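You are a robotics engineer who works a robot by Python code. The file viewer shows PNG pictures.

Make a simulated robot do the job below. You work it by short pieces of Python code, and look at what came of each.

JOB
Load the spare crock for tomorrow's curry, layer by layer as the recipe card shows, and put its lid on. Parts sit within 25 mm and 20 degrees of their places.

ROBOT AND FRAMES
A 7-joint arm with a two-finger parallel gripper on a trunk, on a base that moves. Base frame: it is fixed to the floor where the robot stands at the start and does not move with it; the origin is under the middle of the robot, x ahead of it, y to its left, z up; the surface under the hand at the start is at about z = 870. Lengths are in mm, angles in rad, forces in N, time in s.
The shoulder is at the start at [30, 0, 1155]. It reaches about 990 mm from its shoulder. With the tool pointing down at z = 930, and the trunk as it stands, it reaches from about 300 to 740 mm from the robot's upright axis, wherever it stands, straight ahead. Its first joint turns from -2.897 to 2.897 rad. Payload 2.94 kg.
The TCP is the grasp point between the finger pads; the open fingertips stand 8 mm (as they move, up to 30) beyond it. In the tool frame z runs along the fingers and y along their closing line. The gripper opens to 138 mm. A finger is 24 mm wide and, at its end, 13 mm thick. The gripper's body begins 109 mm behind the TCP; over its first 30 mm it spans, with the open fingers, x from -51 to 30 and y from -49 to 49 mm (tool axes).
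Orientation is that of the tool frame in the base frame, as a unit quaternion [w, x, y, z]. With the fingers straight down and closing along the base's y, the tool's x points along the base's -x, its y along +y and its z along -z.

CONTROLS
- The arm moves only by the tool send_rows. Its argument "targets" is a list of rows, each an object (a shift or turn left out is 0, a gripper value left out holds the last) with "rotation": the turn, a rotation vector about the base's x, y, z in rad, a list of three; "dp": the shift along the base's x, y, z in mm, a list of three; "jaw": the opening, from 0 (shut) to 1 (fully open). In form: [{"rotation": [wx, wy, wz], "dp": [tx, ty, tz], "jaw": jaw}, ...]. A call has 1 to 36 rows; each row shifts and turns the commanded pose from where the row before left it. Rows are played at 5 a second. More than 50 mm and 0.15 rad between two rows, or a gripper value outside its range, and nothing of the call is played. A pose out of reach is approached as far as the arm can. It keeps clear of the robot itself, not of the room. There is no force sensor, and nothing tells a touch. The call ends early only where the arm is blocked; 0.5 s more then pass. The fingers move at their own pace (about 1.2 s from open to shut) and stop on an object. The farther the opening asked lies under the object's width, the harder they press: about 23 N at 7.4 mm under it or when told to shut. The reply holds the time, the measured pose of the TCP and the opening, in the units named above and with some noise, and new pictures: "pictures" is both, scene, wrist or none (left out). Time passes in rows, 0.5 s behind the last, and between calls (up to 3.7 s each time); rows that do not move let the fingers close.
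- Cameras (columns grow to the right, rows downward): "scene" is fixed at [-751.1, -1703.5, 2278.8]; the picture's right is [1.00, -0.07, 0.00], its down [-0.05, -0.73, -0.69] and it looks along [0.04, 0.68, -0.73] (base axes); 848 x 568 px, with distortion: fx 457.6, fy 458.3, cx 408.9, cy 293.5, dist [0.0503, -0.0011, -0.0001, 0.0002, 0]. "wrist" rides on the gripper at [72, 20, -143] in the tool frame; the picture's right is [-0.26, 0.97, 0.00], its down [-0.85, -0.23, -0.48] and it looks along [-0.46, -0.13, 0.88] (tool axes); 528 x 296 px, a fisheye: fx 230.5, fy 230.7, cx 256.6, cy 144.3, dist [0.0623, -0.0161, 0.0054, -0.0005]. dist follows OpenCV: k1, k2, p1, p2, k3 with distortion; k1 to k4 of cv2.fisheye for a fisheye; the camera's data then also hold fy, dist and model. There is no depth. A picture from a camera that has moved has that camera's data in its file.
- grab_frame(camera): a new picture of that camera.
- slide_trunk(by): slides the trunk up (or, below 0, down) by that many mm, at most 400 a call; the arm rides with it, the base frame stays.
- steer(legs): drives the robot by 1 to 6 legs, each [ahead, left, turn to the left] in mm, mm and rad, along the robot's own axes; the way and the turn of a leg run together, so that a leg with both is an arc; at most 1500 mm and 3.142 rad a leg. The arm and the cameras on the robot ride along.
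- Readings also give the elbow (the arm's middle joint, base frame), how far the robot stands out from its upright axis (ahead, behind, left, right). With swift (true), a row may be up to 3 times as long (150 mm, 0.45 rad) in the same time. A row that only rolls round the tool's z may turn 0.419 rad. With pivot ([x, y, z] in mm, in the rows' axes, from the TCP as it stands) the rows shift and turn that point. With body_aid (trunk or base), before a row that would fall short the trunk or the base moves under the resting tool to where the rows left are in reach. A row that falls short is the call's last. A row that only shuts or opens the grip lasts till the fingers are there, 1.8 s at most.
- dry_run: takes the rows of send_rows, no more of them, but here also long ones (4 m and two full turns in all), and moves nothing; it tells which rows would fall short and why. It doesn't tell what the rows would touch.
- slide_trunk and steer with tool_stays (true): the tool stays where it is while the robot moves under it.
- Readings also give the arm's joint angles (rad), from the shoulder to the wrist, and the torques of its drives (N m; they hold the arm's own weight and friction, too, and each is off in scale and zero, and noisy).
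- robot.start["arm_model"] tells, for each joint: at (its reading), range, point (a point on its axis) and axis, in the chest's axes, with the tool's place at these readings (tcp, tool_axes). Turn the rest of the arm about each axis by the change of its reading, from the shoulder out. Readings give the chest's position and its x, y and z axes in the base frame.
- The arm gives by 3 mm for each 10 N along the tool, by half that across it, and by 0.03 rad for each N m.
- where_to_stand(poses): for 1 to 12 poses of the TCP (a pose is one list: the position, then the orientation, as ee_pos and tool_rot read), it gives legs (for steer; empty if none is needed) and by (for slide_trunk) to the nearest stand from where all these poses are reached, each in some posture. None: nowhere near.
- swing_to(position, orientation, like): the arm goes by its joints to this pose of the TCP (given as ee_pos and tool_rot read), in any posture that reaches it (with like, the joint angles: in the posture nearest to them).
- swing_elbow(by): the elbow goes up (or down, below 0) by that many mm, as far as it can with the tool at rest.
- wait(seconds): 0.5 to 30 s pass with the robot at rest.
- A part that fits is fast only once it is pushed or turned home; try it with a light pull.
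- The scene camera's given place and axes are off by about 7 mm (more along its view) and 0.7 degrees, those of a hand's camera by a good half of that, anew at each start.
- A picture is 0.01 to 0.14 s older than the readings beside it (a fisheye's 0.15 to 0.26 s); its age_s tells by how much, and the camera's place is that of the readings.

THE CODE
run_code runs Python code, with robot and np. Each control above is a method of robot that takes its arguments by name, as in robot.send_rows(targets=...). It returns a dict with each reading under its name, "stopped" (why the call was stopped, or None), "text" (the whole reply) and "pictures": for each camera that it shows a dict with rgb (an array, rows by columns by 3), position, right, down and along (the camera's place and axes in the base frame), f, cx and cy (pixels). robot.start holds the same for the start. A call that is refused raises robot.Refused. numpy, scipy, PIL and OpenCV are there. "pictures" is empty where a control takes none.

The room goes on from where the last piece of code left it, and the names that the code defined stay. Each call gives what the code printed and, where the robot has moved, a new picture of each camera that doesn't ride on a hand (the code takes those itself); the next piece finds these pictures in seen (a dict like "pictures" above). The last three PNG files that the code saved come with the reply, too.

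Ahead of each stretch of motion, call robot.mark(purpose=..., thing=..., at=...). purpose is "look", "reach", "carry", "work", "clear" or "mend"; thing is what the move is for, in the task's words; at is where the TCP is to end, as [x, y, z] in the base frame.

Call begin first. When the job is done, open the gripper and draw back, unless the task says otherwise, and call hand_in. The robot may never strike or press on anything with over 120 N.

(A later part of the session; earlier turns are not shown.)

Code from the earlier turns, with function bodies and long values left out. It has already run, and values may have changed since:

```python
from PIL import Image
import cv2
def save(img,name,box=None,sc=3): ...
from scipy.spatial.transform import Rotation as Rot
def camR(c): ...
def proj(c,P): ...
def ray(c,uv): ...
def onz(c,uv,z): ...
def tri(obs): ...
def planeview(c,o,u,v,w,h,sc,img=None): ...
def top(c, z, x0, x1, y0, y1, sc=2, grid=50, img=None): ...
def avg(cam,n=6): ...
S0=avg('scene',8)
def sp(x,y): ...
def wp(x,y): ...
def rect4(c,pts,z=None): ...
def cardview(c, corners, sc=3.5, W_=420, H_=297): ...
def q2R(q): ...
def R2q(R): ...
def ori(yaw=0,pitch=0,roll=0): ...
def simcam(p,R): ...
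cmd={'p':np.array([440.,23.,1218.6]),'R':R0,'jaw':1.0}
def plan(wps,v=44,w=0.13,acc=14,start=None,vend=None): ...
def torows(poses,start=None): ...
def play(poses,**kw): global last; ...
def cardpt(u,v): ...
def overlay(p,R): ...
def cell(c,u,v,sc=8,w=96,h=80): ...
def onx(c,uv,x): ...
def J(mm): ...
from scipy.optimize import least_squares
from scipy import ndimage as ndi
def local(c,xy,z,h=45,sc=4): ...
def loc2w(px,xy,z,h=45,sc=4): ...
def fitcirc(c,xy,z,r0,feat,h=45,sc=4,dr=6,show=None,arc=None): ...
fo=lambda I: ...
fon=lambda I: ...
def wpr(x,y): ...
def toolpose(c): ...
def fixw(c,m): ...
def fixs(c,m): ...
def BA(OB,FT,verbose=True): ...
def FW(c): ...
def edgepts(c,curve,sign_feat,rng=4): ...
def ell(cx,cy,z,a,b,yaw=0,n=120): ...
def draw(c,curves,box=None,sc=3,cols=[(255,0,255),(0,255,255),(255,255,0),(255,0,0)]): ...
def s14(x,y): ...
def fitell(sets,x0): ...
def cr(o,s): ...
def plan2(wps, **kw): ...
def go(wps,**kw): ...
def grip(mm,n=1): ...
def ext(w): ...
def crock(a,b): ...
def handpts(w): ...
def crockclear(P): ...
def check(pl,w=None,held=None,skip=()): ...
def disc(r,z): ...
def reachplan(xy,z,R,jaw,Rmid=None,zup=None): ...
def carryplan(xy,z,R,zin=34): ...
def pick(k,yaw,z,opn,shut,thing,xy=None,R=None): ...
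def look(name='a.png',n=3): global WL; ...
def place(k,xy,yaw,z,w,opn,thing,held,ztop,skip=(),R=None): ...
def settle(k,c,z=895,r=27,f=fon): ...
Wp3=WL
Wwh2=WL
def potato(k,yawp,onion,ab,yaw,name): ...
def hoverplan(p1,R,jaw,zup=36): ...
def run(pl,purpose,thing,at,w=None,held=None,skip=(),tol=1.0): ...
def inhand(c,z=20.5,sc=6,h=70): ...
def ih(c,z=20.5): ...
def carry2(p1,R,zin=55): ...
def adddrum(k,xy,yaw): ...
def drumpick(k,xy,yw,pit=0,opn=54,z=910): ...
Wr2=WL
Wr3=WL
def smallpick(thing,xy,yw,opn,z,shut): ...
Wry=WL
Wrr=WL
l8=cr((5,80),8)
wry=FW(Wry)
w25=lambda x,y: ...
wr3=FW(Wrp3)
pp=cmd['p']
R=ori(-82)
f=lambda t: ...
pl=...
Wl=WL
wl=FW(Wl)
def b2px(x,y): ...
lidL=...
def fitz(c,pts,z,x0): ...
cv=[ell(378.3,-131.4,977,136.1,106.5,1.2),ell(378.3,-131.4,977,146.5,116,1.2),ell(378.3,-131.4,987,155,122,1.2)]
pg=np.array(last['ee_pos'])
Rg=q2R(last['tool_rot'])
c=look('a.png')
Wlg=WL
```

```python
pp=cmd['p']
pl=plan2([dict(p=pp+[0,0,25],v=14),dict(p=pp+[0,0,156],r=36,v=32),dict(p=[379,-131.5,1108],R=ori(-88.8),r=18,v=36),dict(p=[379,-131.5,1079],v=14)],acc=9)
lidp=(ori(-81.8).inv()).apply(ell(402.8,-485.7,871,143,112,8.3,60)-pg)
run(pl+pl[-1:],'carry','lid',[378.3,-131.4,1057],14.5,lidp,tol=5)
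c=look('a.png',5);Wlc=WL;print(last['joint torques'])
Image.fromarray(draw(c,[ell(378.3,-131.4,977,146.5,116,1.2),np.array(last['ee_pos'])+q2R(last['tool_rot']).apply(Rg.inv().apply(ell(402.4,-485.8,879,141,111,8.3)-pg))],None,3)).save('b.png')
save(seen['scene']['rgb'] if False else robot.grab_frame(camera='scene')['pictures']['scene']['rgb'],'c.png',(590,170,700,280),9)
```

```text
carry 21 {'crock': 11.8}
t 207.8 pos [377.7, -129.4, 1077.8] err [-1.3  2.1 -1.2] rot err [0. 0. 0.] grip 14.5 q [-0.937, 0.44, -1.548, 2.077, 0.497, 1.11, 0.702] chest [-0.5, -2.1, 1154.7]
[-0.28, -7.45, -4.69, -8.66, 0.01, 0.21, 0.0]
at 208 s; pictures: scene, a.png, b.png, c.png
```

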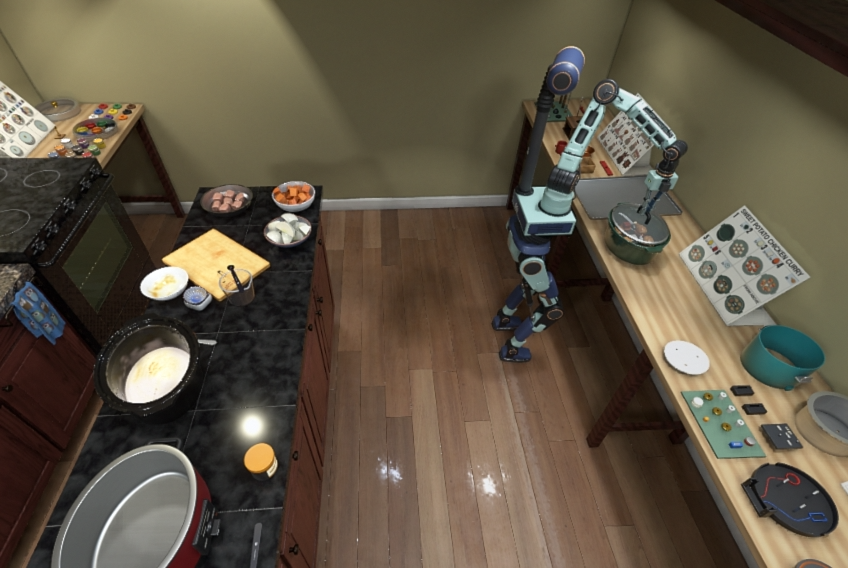

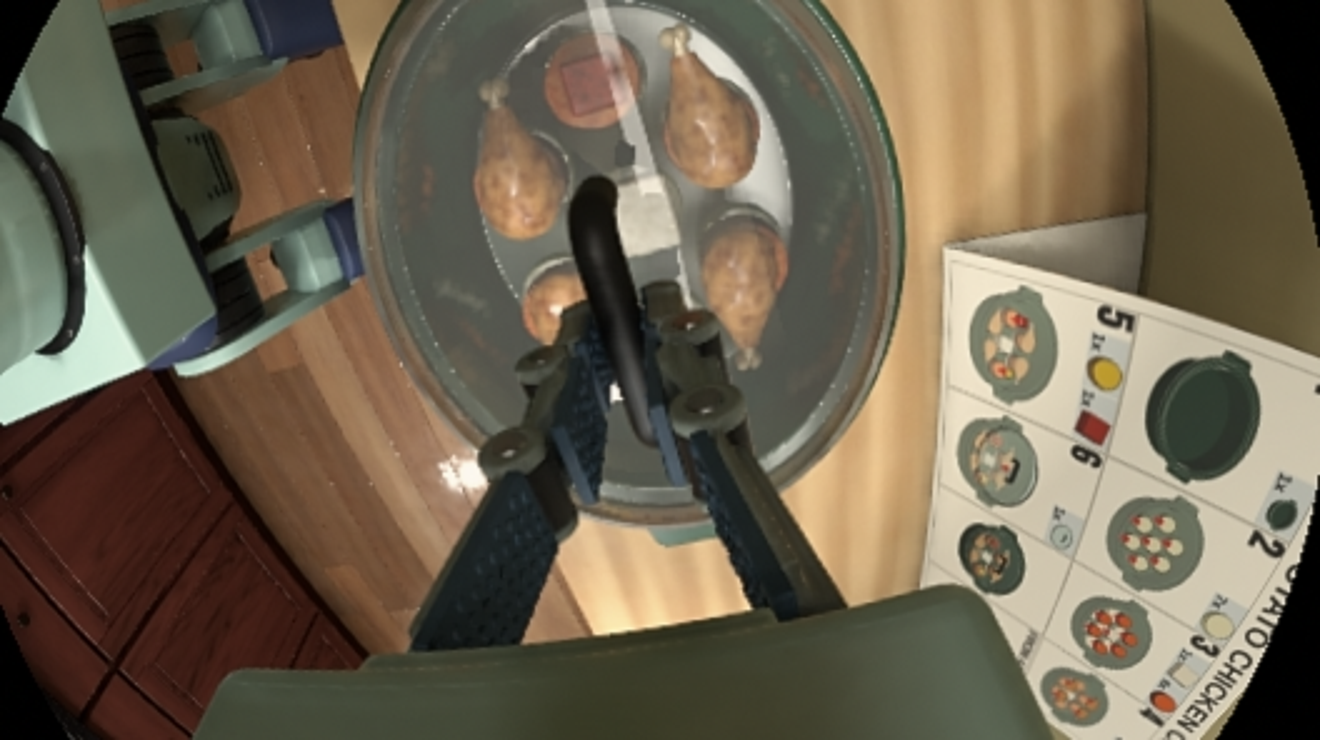

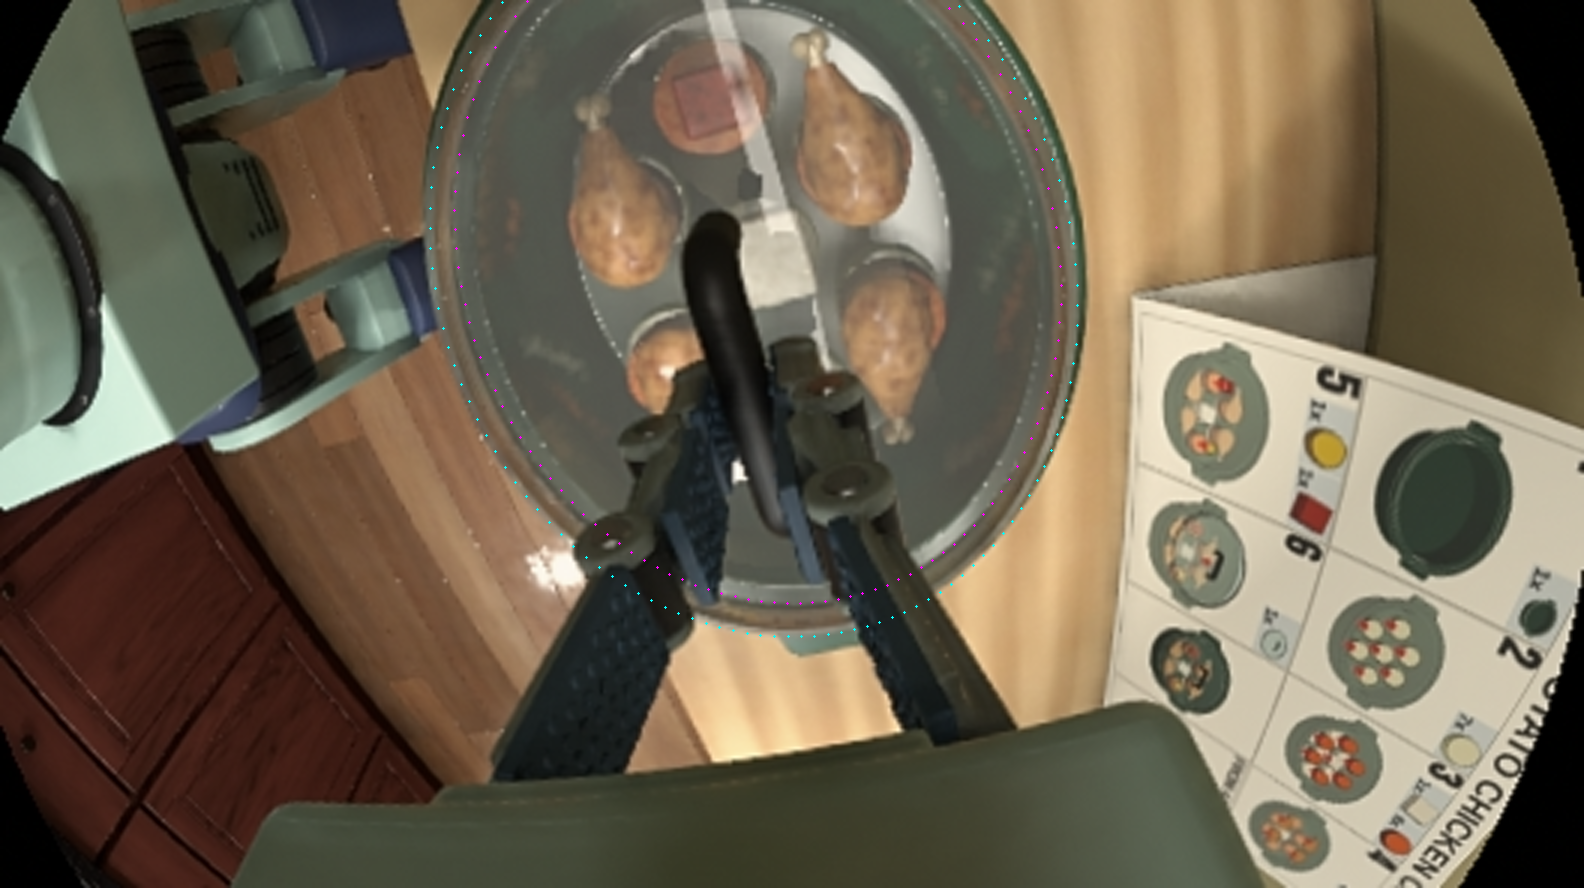

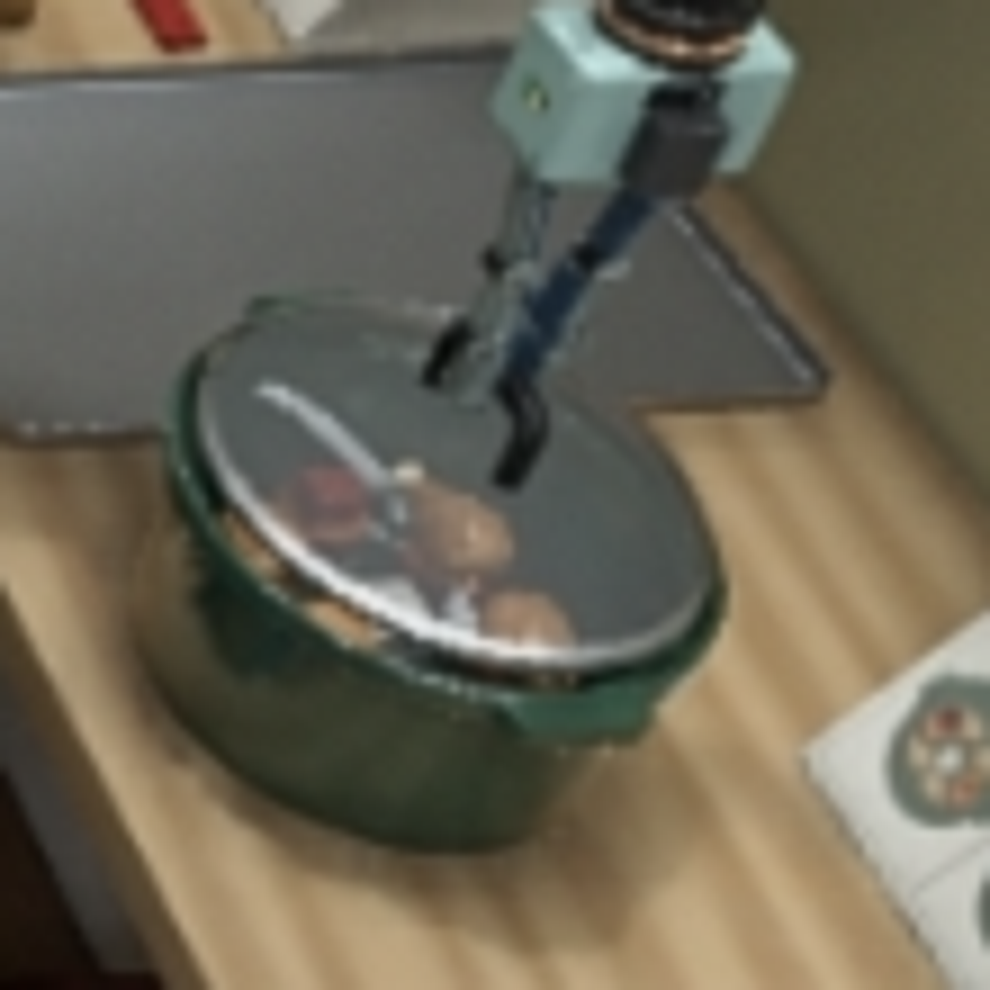

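```python
robot.mark(purpose='carry',thing='lid',at=[378.3,-131.4,1055])
pl=plan2([dict(p=[379.2,-132.6,1055],v=8)]);play(pl+pl[-1:])
print(last['joint torques'])
c=look('a.png',5);Wls=WL
Image.fromarray(top(c,985,235,525,-310,-20,4,grid=25)).save('b.png')
save(avg('scene',4)['rgb'],'c.png',(590,170,700,280),9)
```

```text
t 208.9 pos [377.2, -129.6, 1062.8] err [-2.   3.   7.8] rot err [ 0.1 -0.4  0.2] grip 14.5 q [-0.885, 0.449, -1.491, 2.1, 0.525, 1.063, 0.679] chest [-1.0, 1.6, 1154.4]
[0.12, -5.47, -2.02, -2.3, -0.3, -0.26, 0.0]
at 209 s; pictures: scene, a.png, b.png, c.png
```

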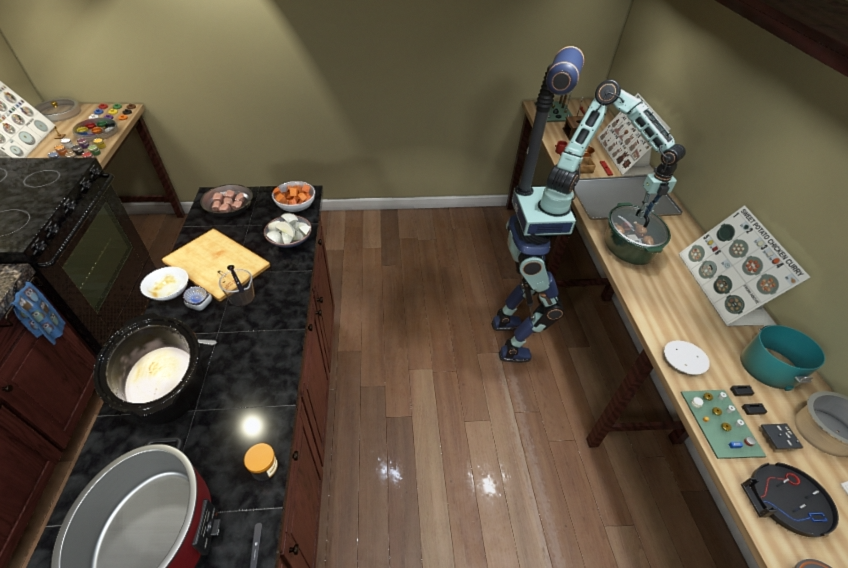

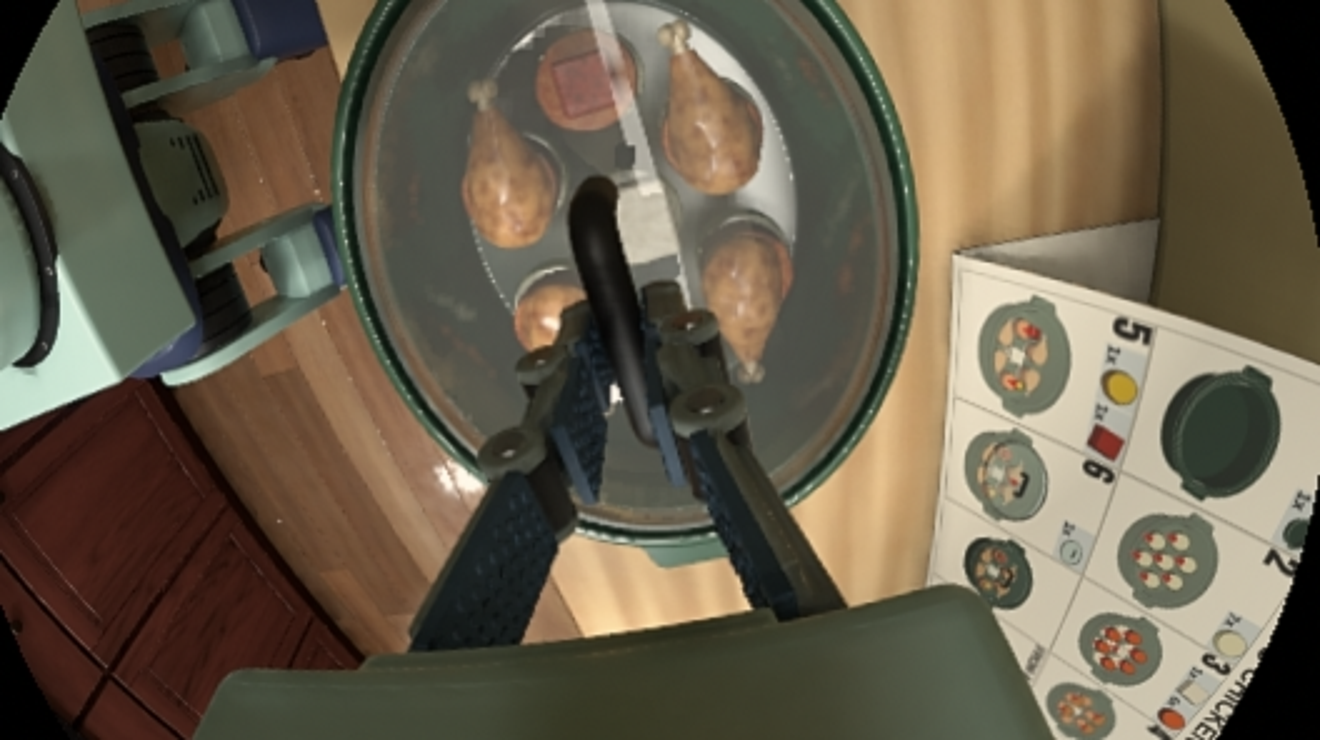

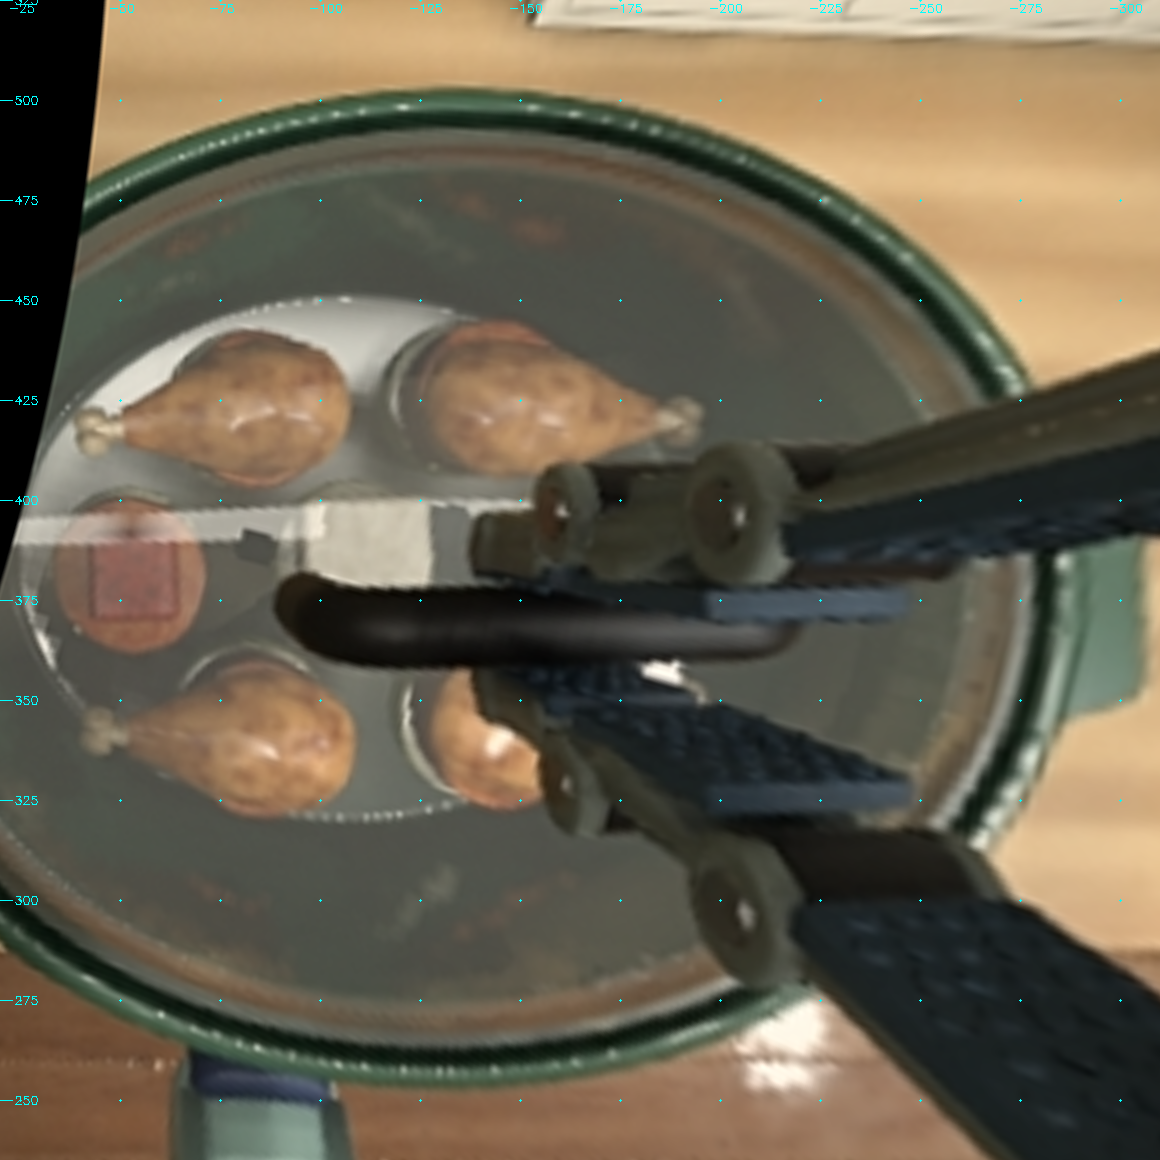

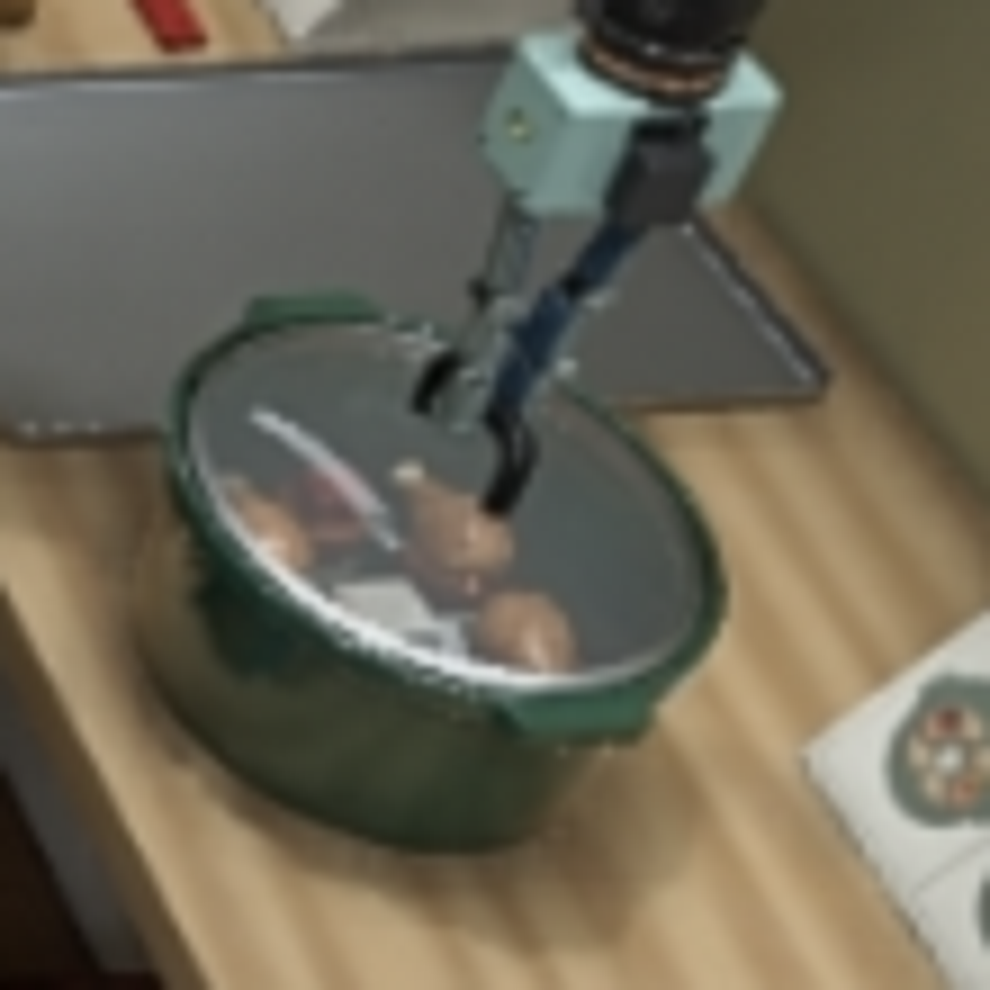

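```python
VS=[Wrr,Wry,Wr2,Wr3,Wrp5,Wrp4,Wrp3,Wrp2,Wrp1,Wrp0,Wwh2,Wp3]
def ridge(c,E,rng):
    g=ndi.gaussian_filter(c['rgb'][...,0].astype(float)+c['rgb'][...,2],0.6)
    P=proj(c,E);T=np.gradient(P,axis=0);N=np.c_[T[:,1],-T[:,0]];N/=np.linalg.norm(N,axis=1,keepdims=True)
    s=np.arange(-rng,rng+.01,.25);out=[]
    for p,n in zip(P,N):
        if not(8<p[0]<520 and 4<p[1]<225) or (150<p[0]<360 and p[1]>105): continue
        q=p+s[:,None]*n;v=ndi.map_coordinates(g,[q[:,1],q[:,0]],order=1)
        vv=v-.5*(ndi.map_coordinates(g,[q[:,1]+2*n[1],q[:,0]+2*n[0]],order=1)+ndi.map_coordinates(g,[q[:,1]-2*n[1],q[:,0]-2*n[0]],order=1))
        k=vv.argmax()
        if vv[k]>30 and 0<k<len(s)-1: out.append(q[k])
    return out
def fitridge(x0):
    x=np.array(x0,float)
    for rng in (3.5,2.5,2):
        sets=[(FW(v),ridge(FW(v),ell(*x,n=200),rng)) for v in VS];sets=[s for s in sets if len(s[1])>3]
        def res(x):
            r=[]
            for c,pts in sets:
                P=onz(c,np.array(pts),x[2]);y=np.radians(x[5]);dx=P[:,0]-x[0];dy=P[:,1]-x[1];B=dx*np.cos(y)+dy*np.sin(y);A=-dx*np.sin(y)+dy*np.cos(y)
                r.append((np.hypot(A/x[3],B/x[4])-1)*120*(100/(c['position'][2]-x[2])))
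            return np.concatenate(r)
        f=least_squares(res,x,loss='soft_l1');x=f.x
    print(x.round(1),len(f.fun),np.sqrt(np.mean(f.fun**2)).round(2));return x
e1=fitridge([378.3,-131.4,977,136.1,106.5,1.2]);e2=fitridge([378.3,-131.4,977,146.5,116,1.2]);e3=fitridge([378.3,-131.4,987,155,122,1.2])
e1b=fitridge([378.3,-131.4,981,133,104,1.2]);e2b=fitridge([378.3,-131.4,982,142,112,1.2])
print(pg,last['ee_pos'])
a=cv2.resize(Wlg['rgb'][0:230,120:400],None,fx=2.8,fy=2.8,interpolation=cv2.INTER_CUBIC);b=cv2.resize(Wls['rgb'][0:230,120:400],None,fx=2.8,fy=2.8,interpolation=cv2.INTER_CUBIC)
Image.fromarray(np.hstack([a,b])).save('a.png')
Image.fromarray(draw(FW(Wrp5),[ell(*e1),ell(*e2),ell(*e3)],None,3)).save('b.png')
```

```text
[ 3.782e+02 -1.308e+02  9.803e+02  1.351e+02  1.070e+02  4.000e-01] 520 0.89
[ 378.8 -134.8  973.6  149.4  117.1    1. ] 393 1.04
[ 378.8 -131.9  988.4  153.4  121.3    2.8] 330 0.92
[ 378.1 -131.1  981.3  133.6  106.2    1.5] 457 0.92
[ 377.9 -130.4  982.6  142.6  112.6    1.4] 389 0.87
[ 401.7 -485.3  950.2] [377.2, -129.6, 1062.8]
at 209 s; pictures: a.png, b.png
```

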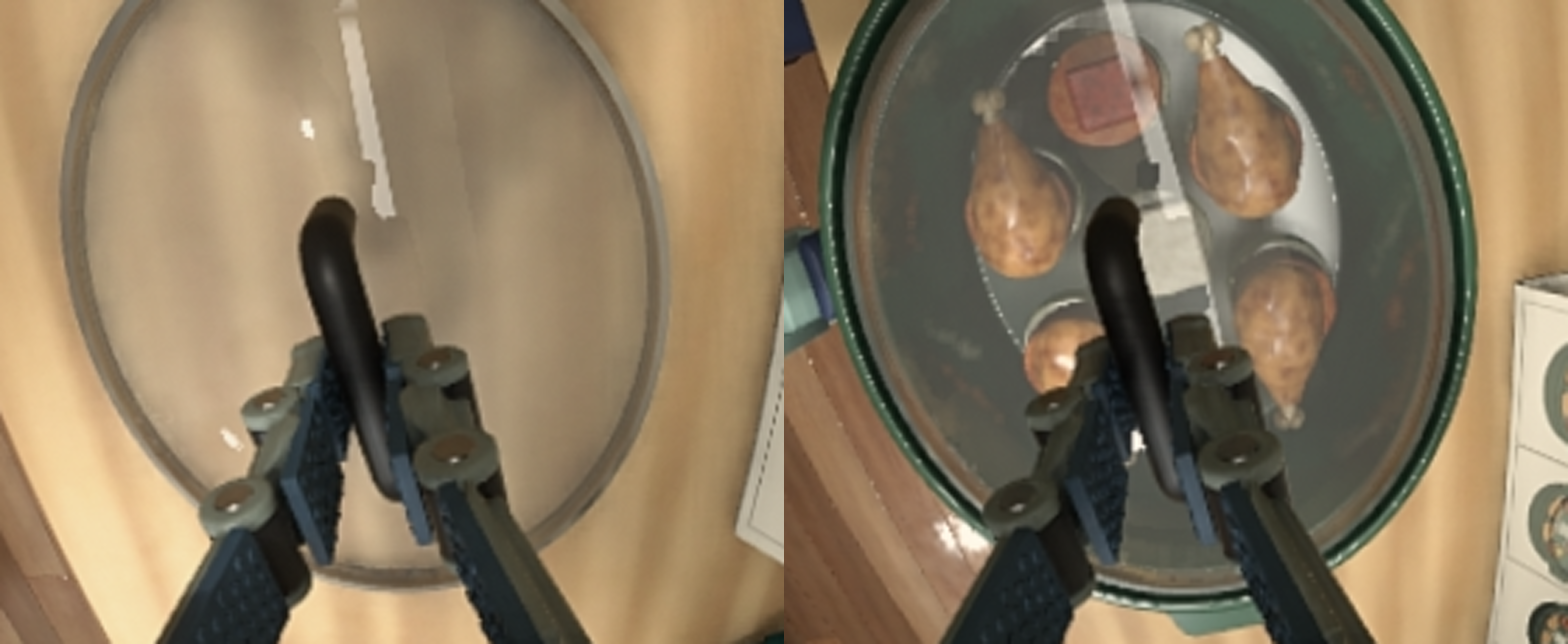

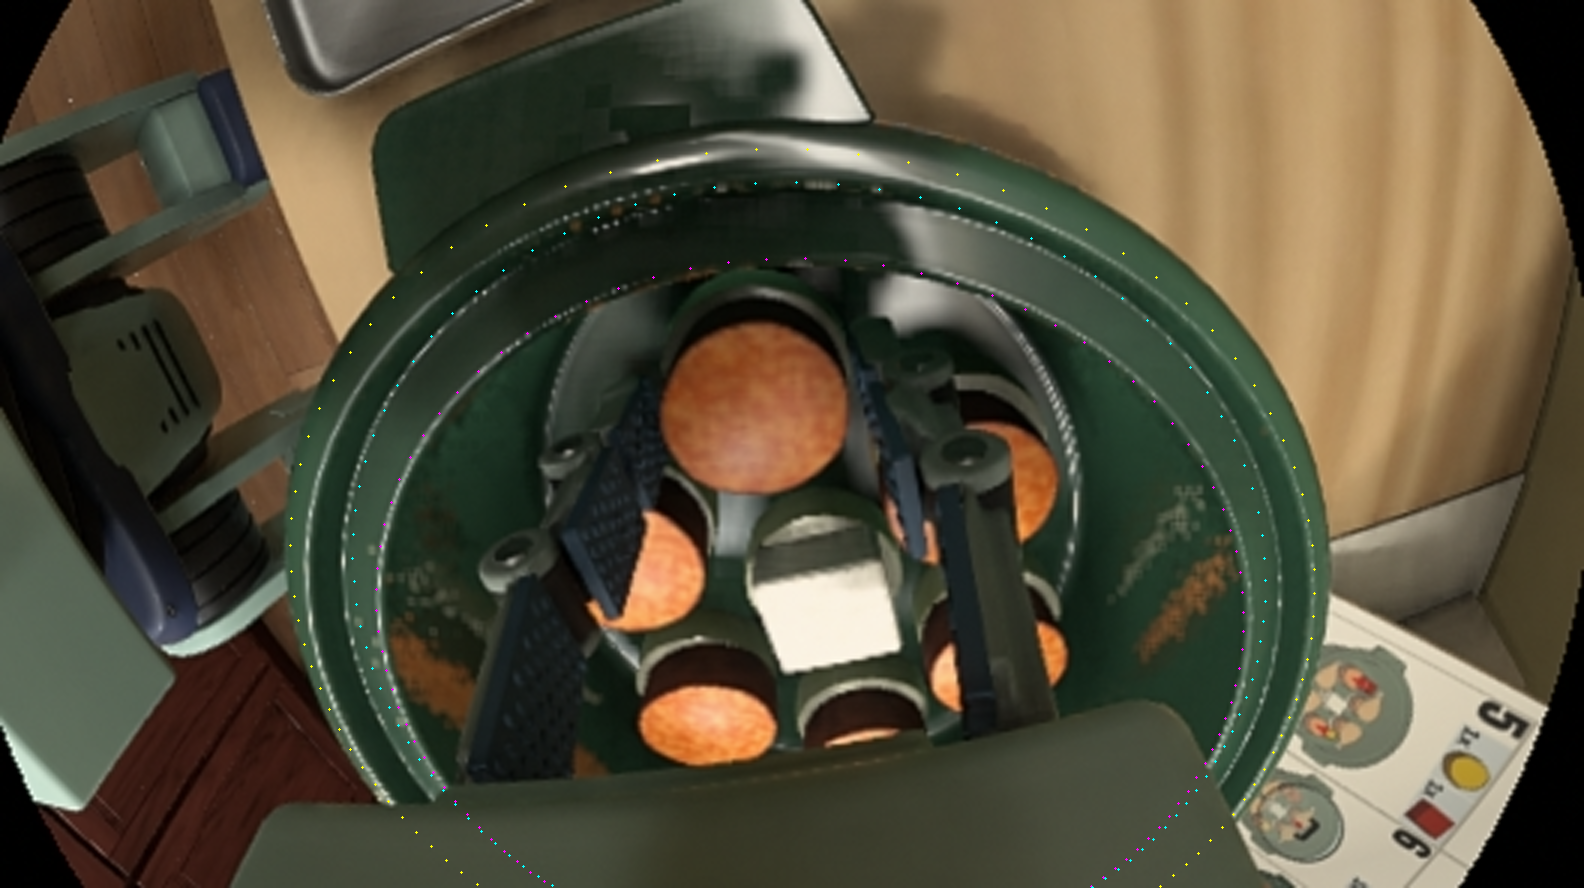

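```python
robot.mark(purpose='clear',thing='lid',at=[378,-95,1200])
p=np.array([378.0,-130.6,1063.]);R=cmd['R']
pl=[(p,R,0.0),(p,R,J(60)),(p,R,J(60)),(p,R,J(60))]
st=dict(p=p,R=R,jaw=J(60))
pl+=plan2([dict(p=p+[0,0,50],r=20,v=25),dict(p=[378,-125,1200],jaw=1.0)],start=st)
play(pl+pl[-1:])
c=look('a.png',6);Wend=WL
Image.fromarray(top(c,930,235,525,-320,60,4,grid=25)).save('b.png')
Send=avg('scene',4)
Image.fromarray(np.hstack([cv2.resize(s_['rgb'][80:420,510:848],None,fx=2.3,fy=2.3,interpolation=cv2.INTER_CUBIC) for s_ in (S0,Send)])).save('c.png')
```

```text
t 211.9 pos [376.5, -122.7, 1199.5] err [-1.5  2.3 -0.5] rot err [-0.2 -0.3  0.2] grip 137.8 q [-1.175, 0.403, -1.852, 1.84, 0.391, 1.426, 0.789] chest [0.8, -0.5, 1155.1]
at 212 s; pictures: scene, a.png, b.png, c.png
```

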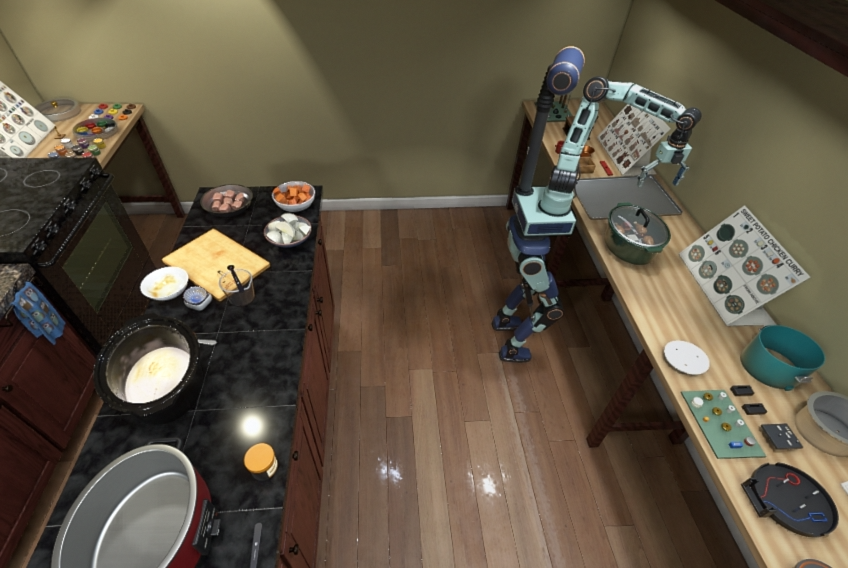

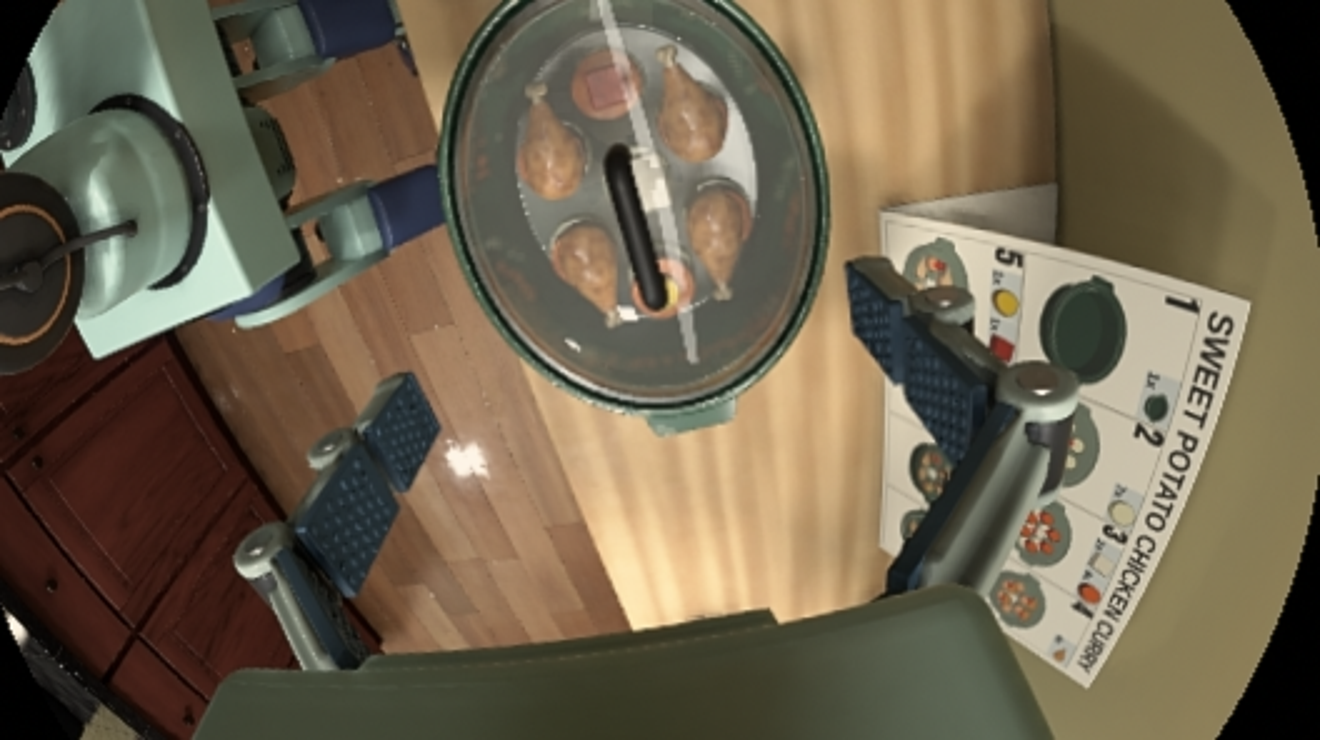

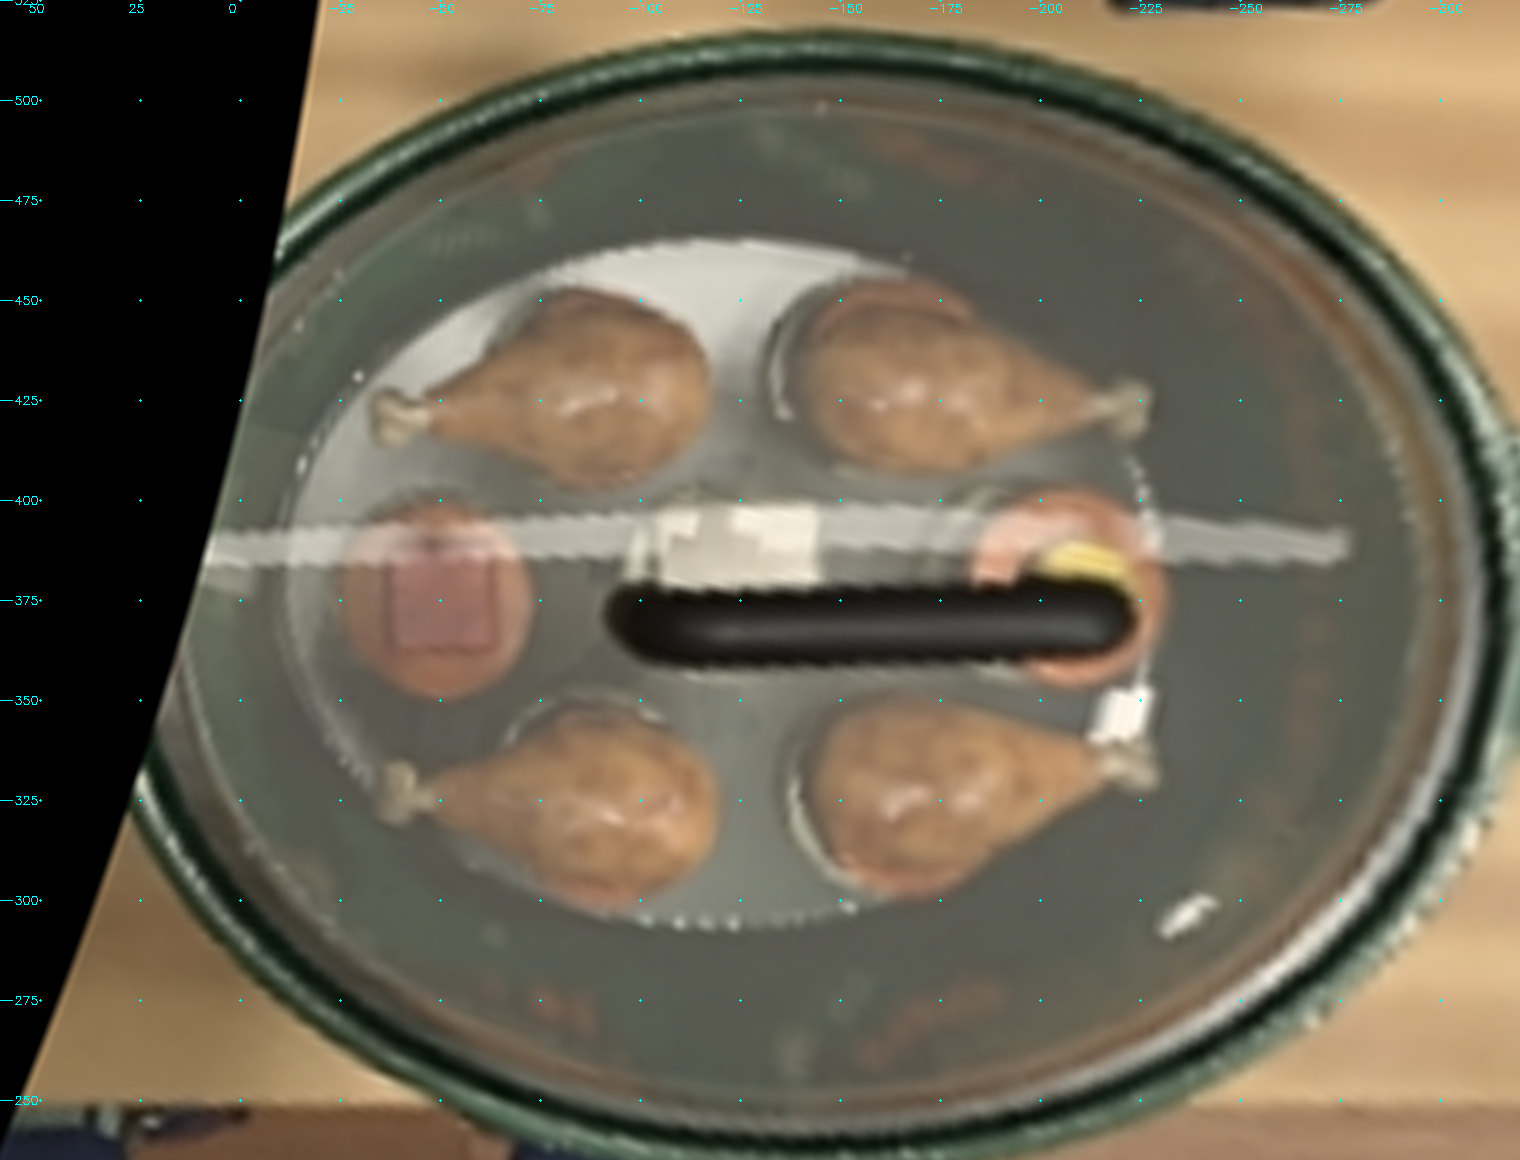

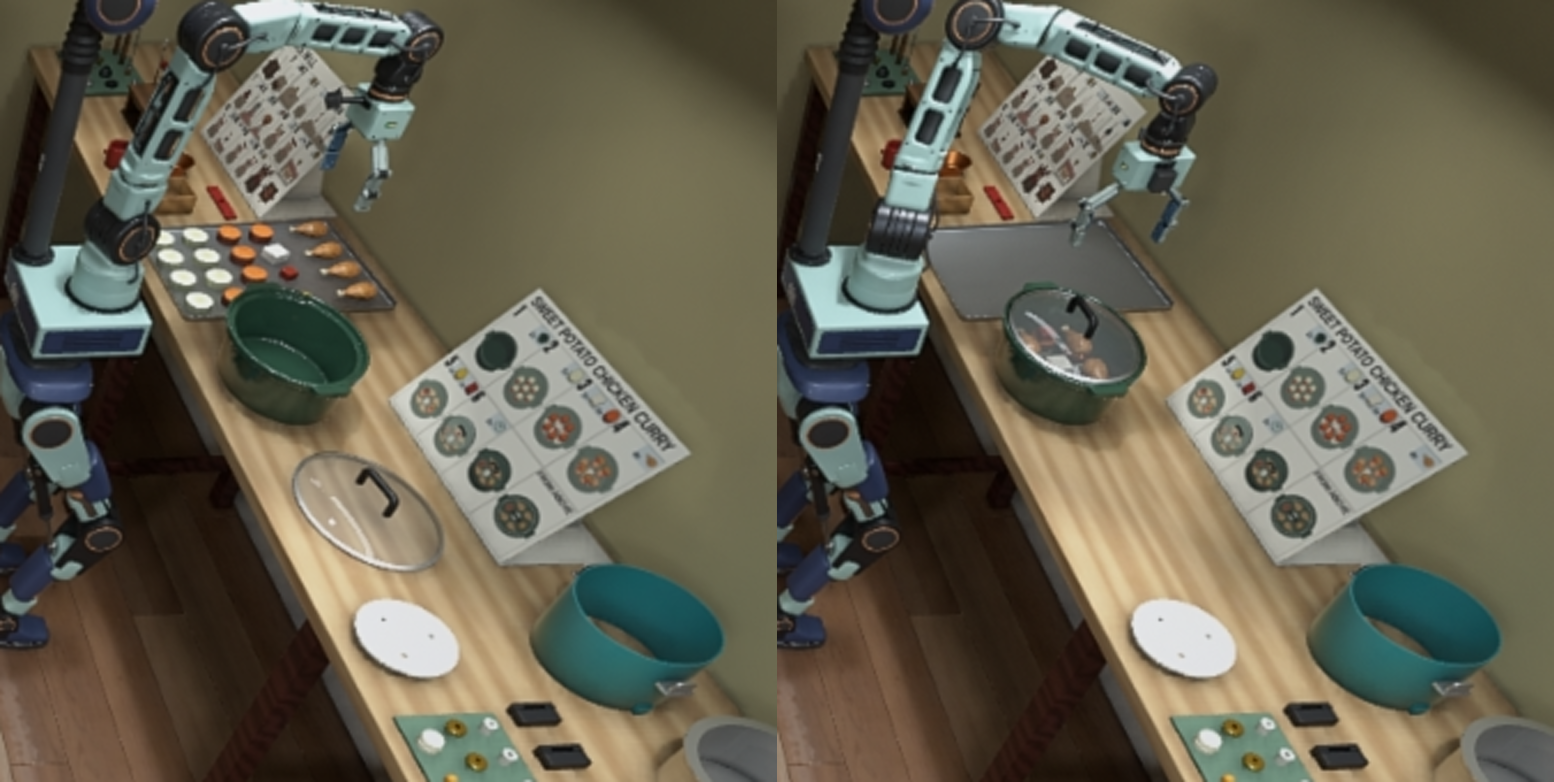

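Request:
hand_in()

```text
Handed in.
```

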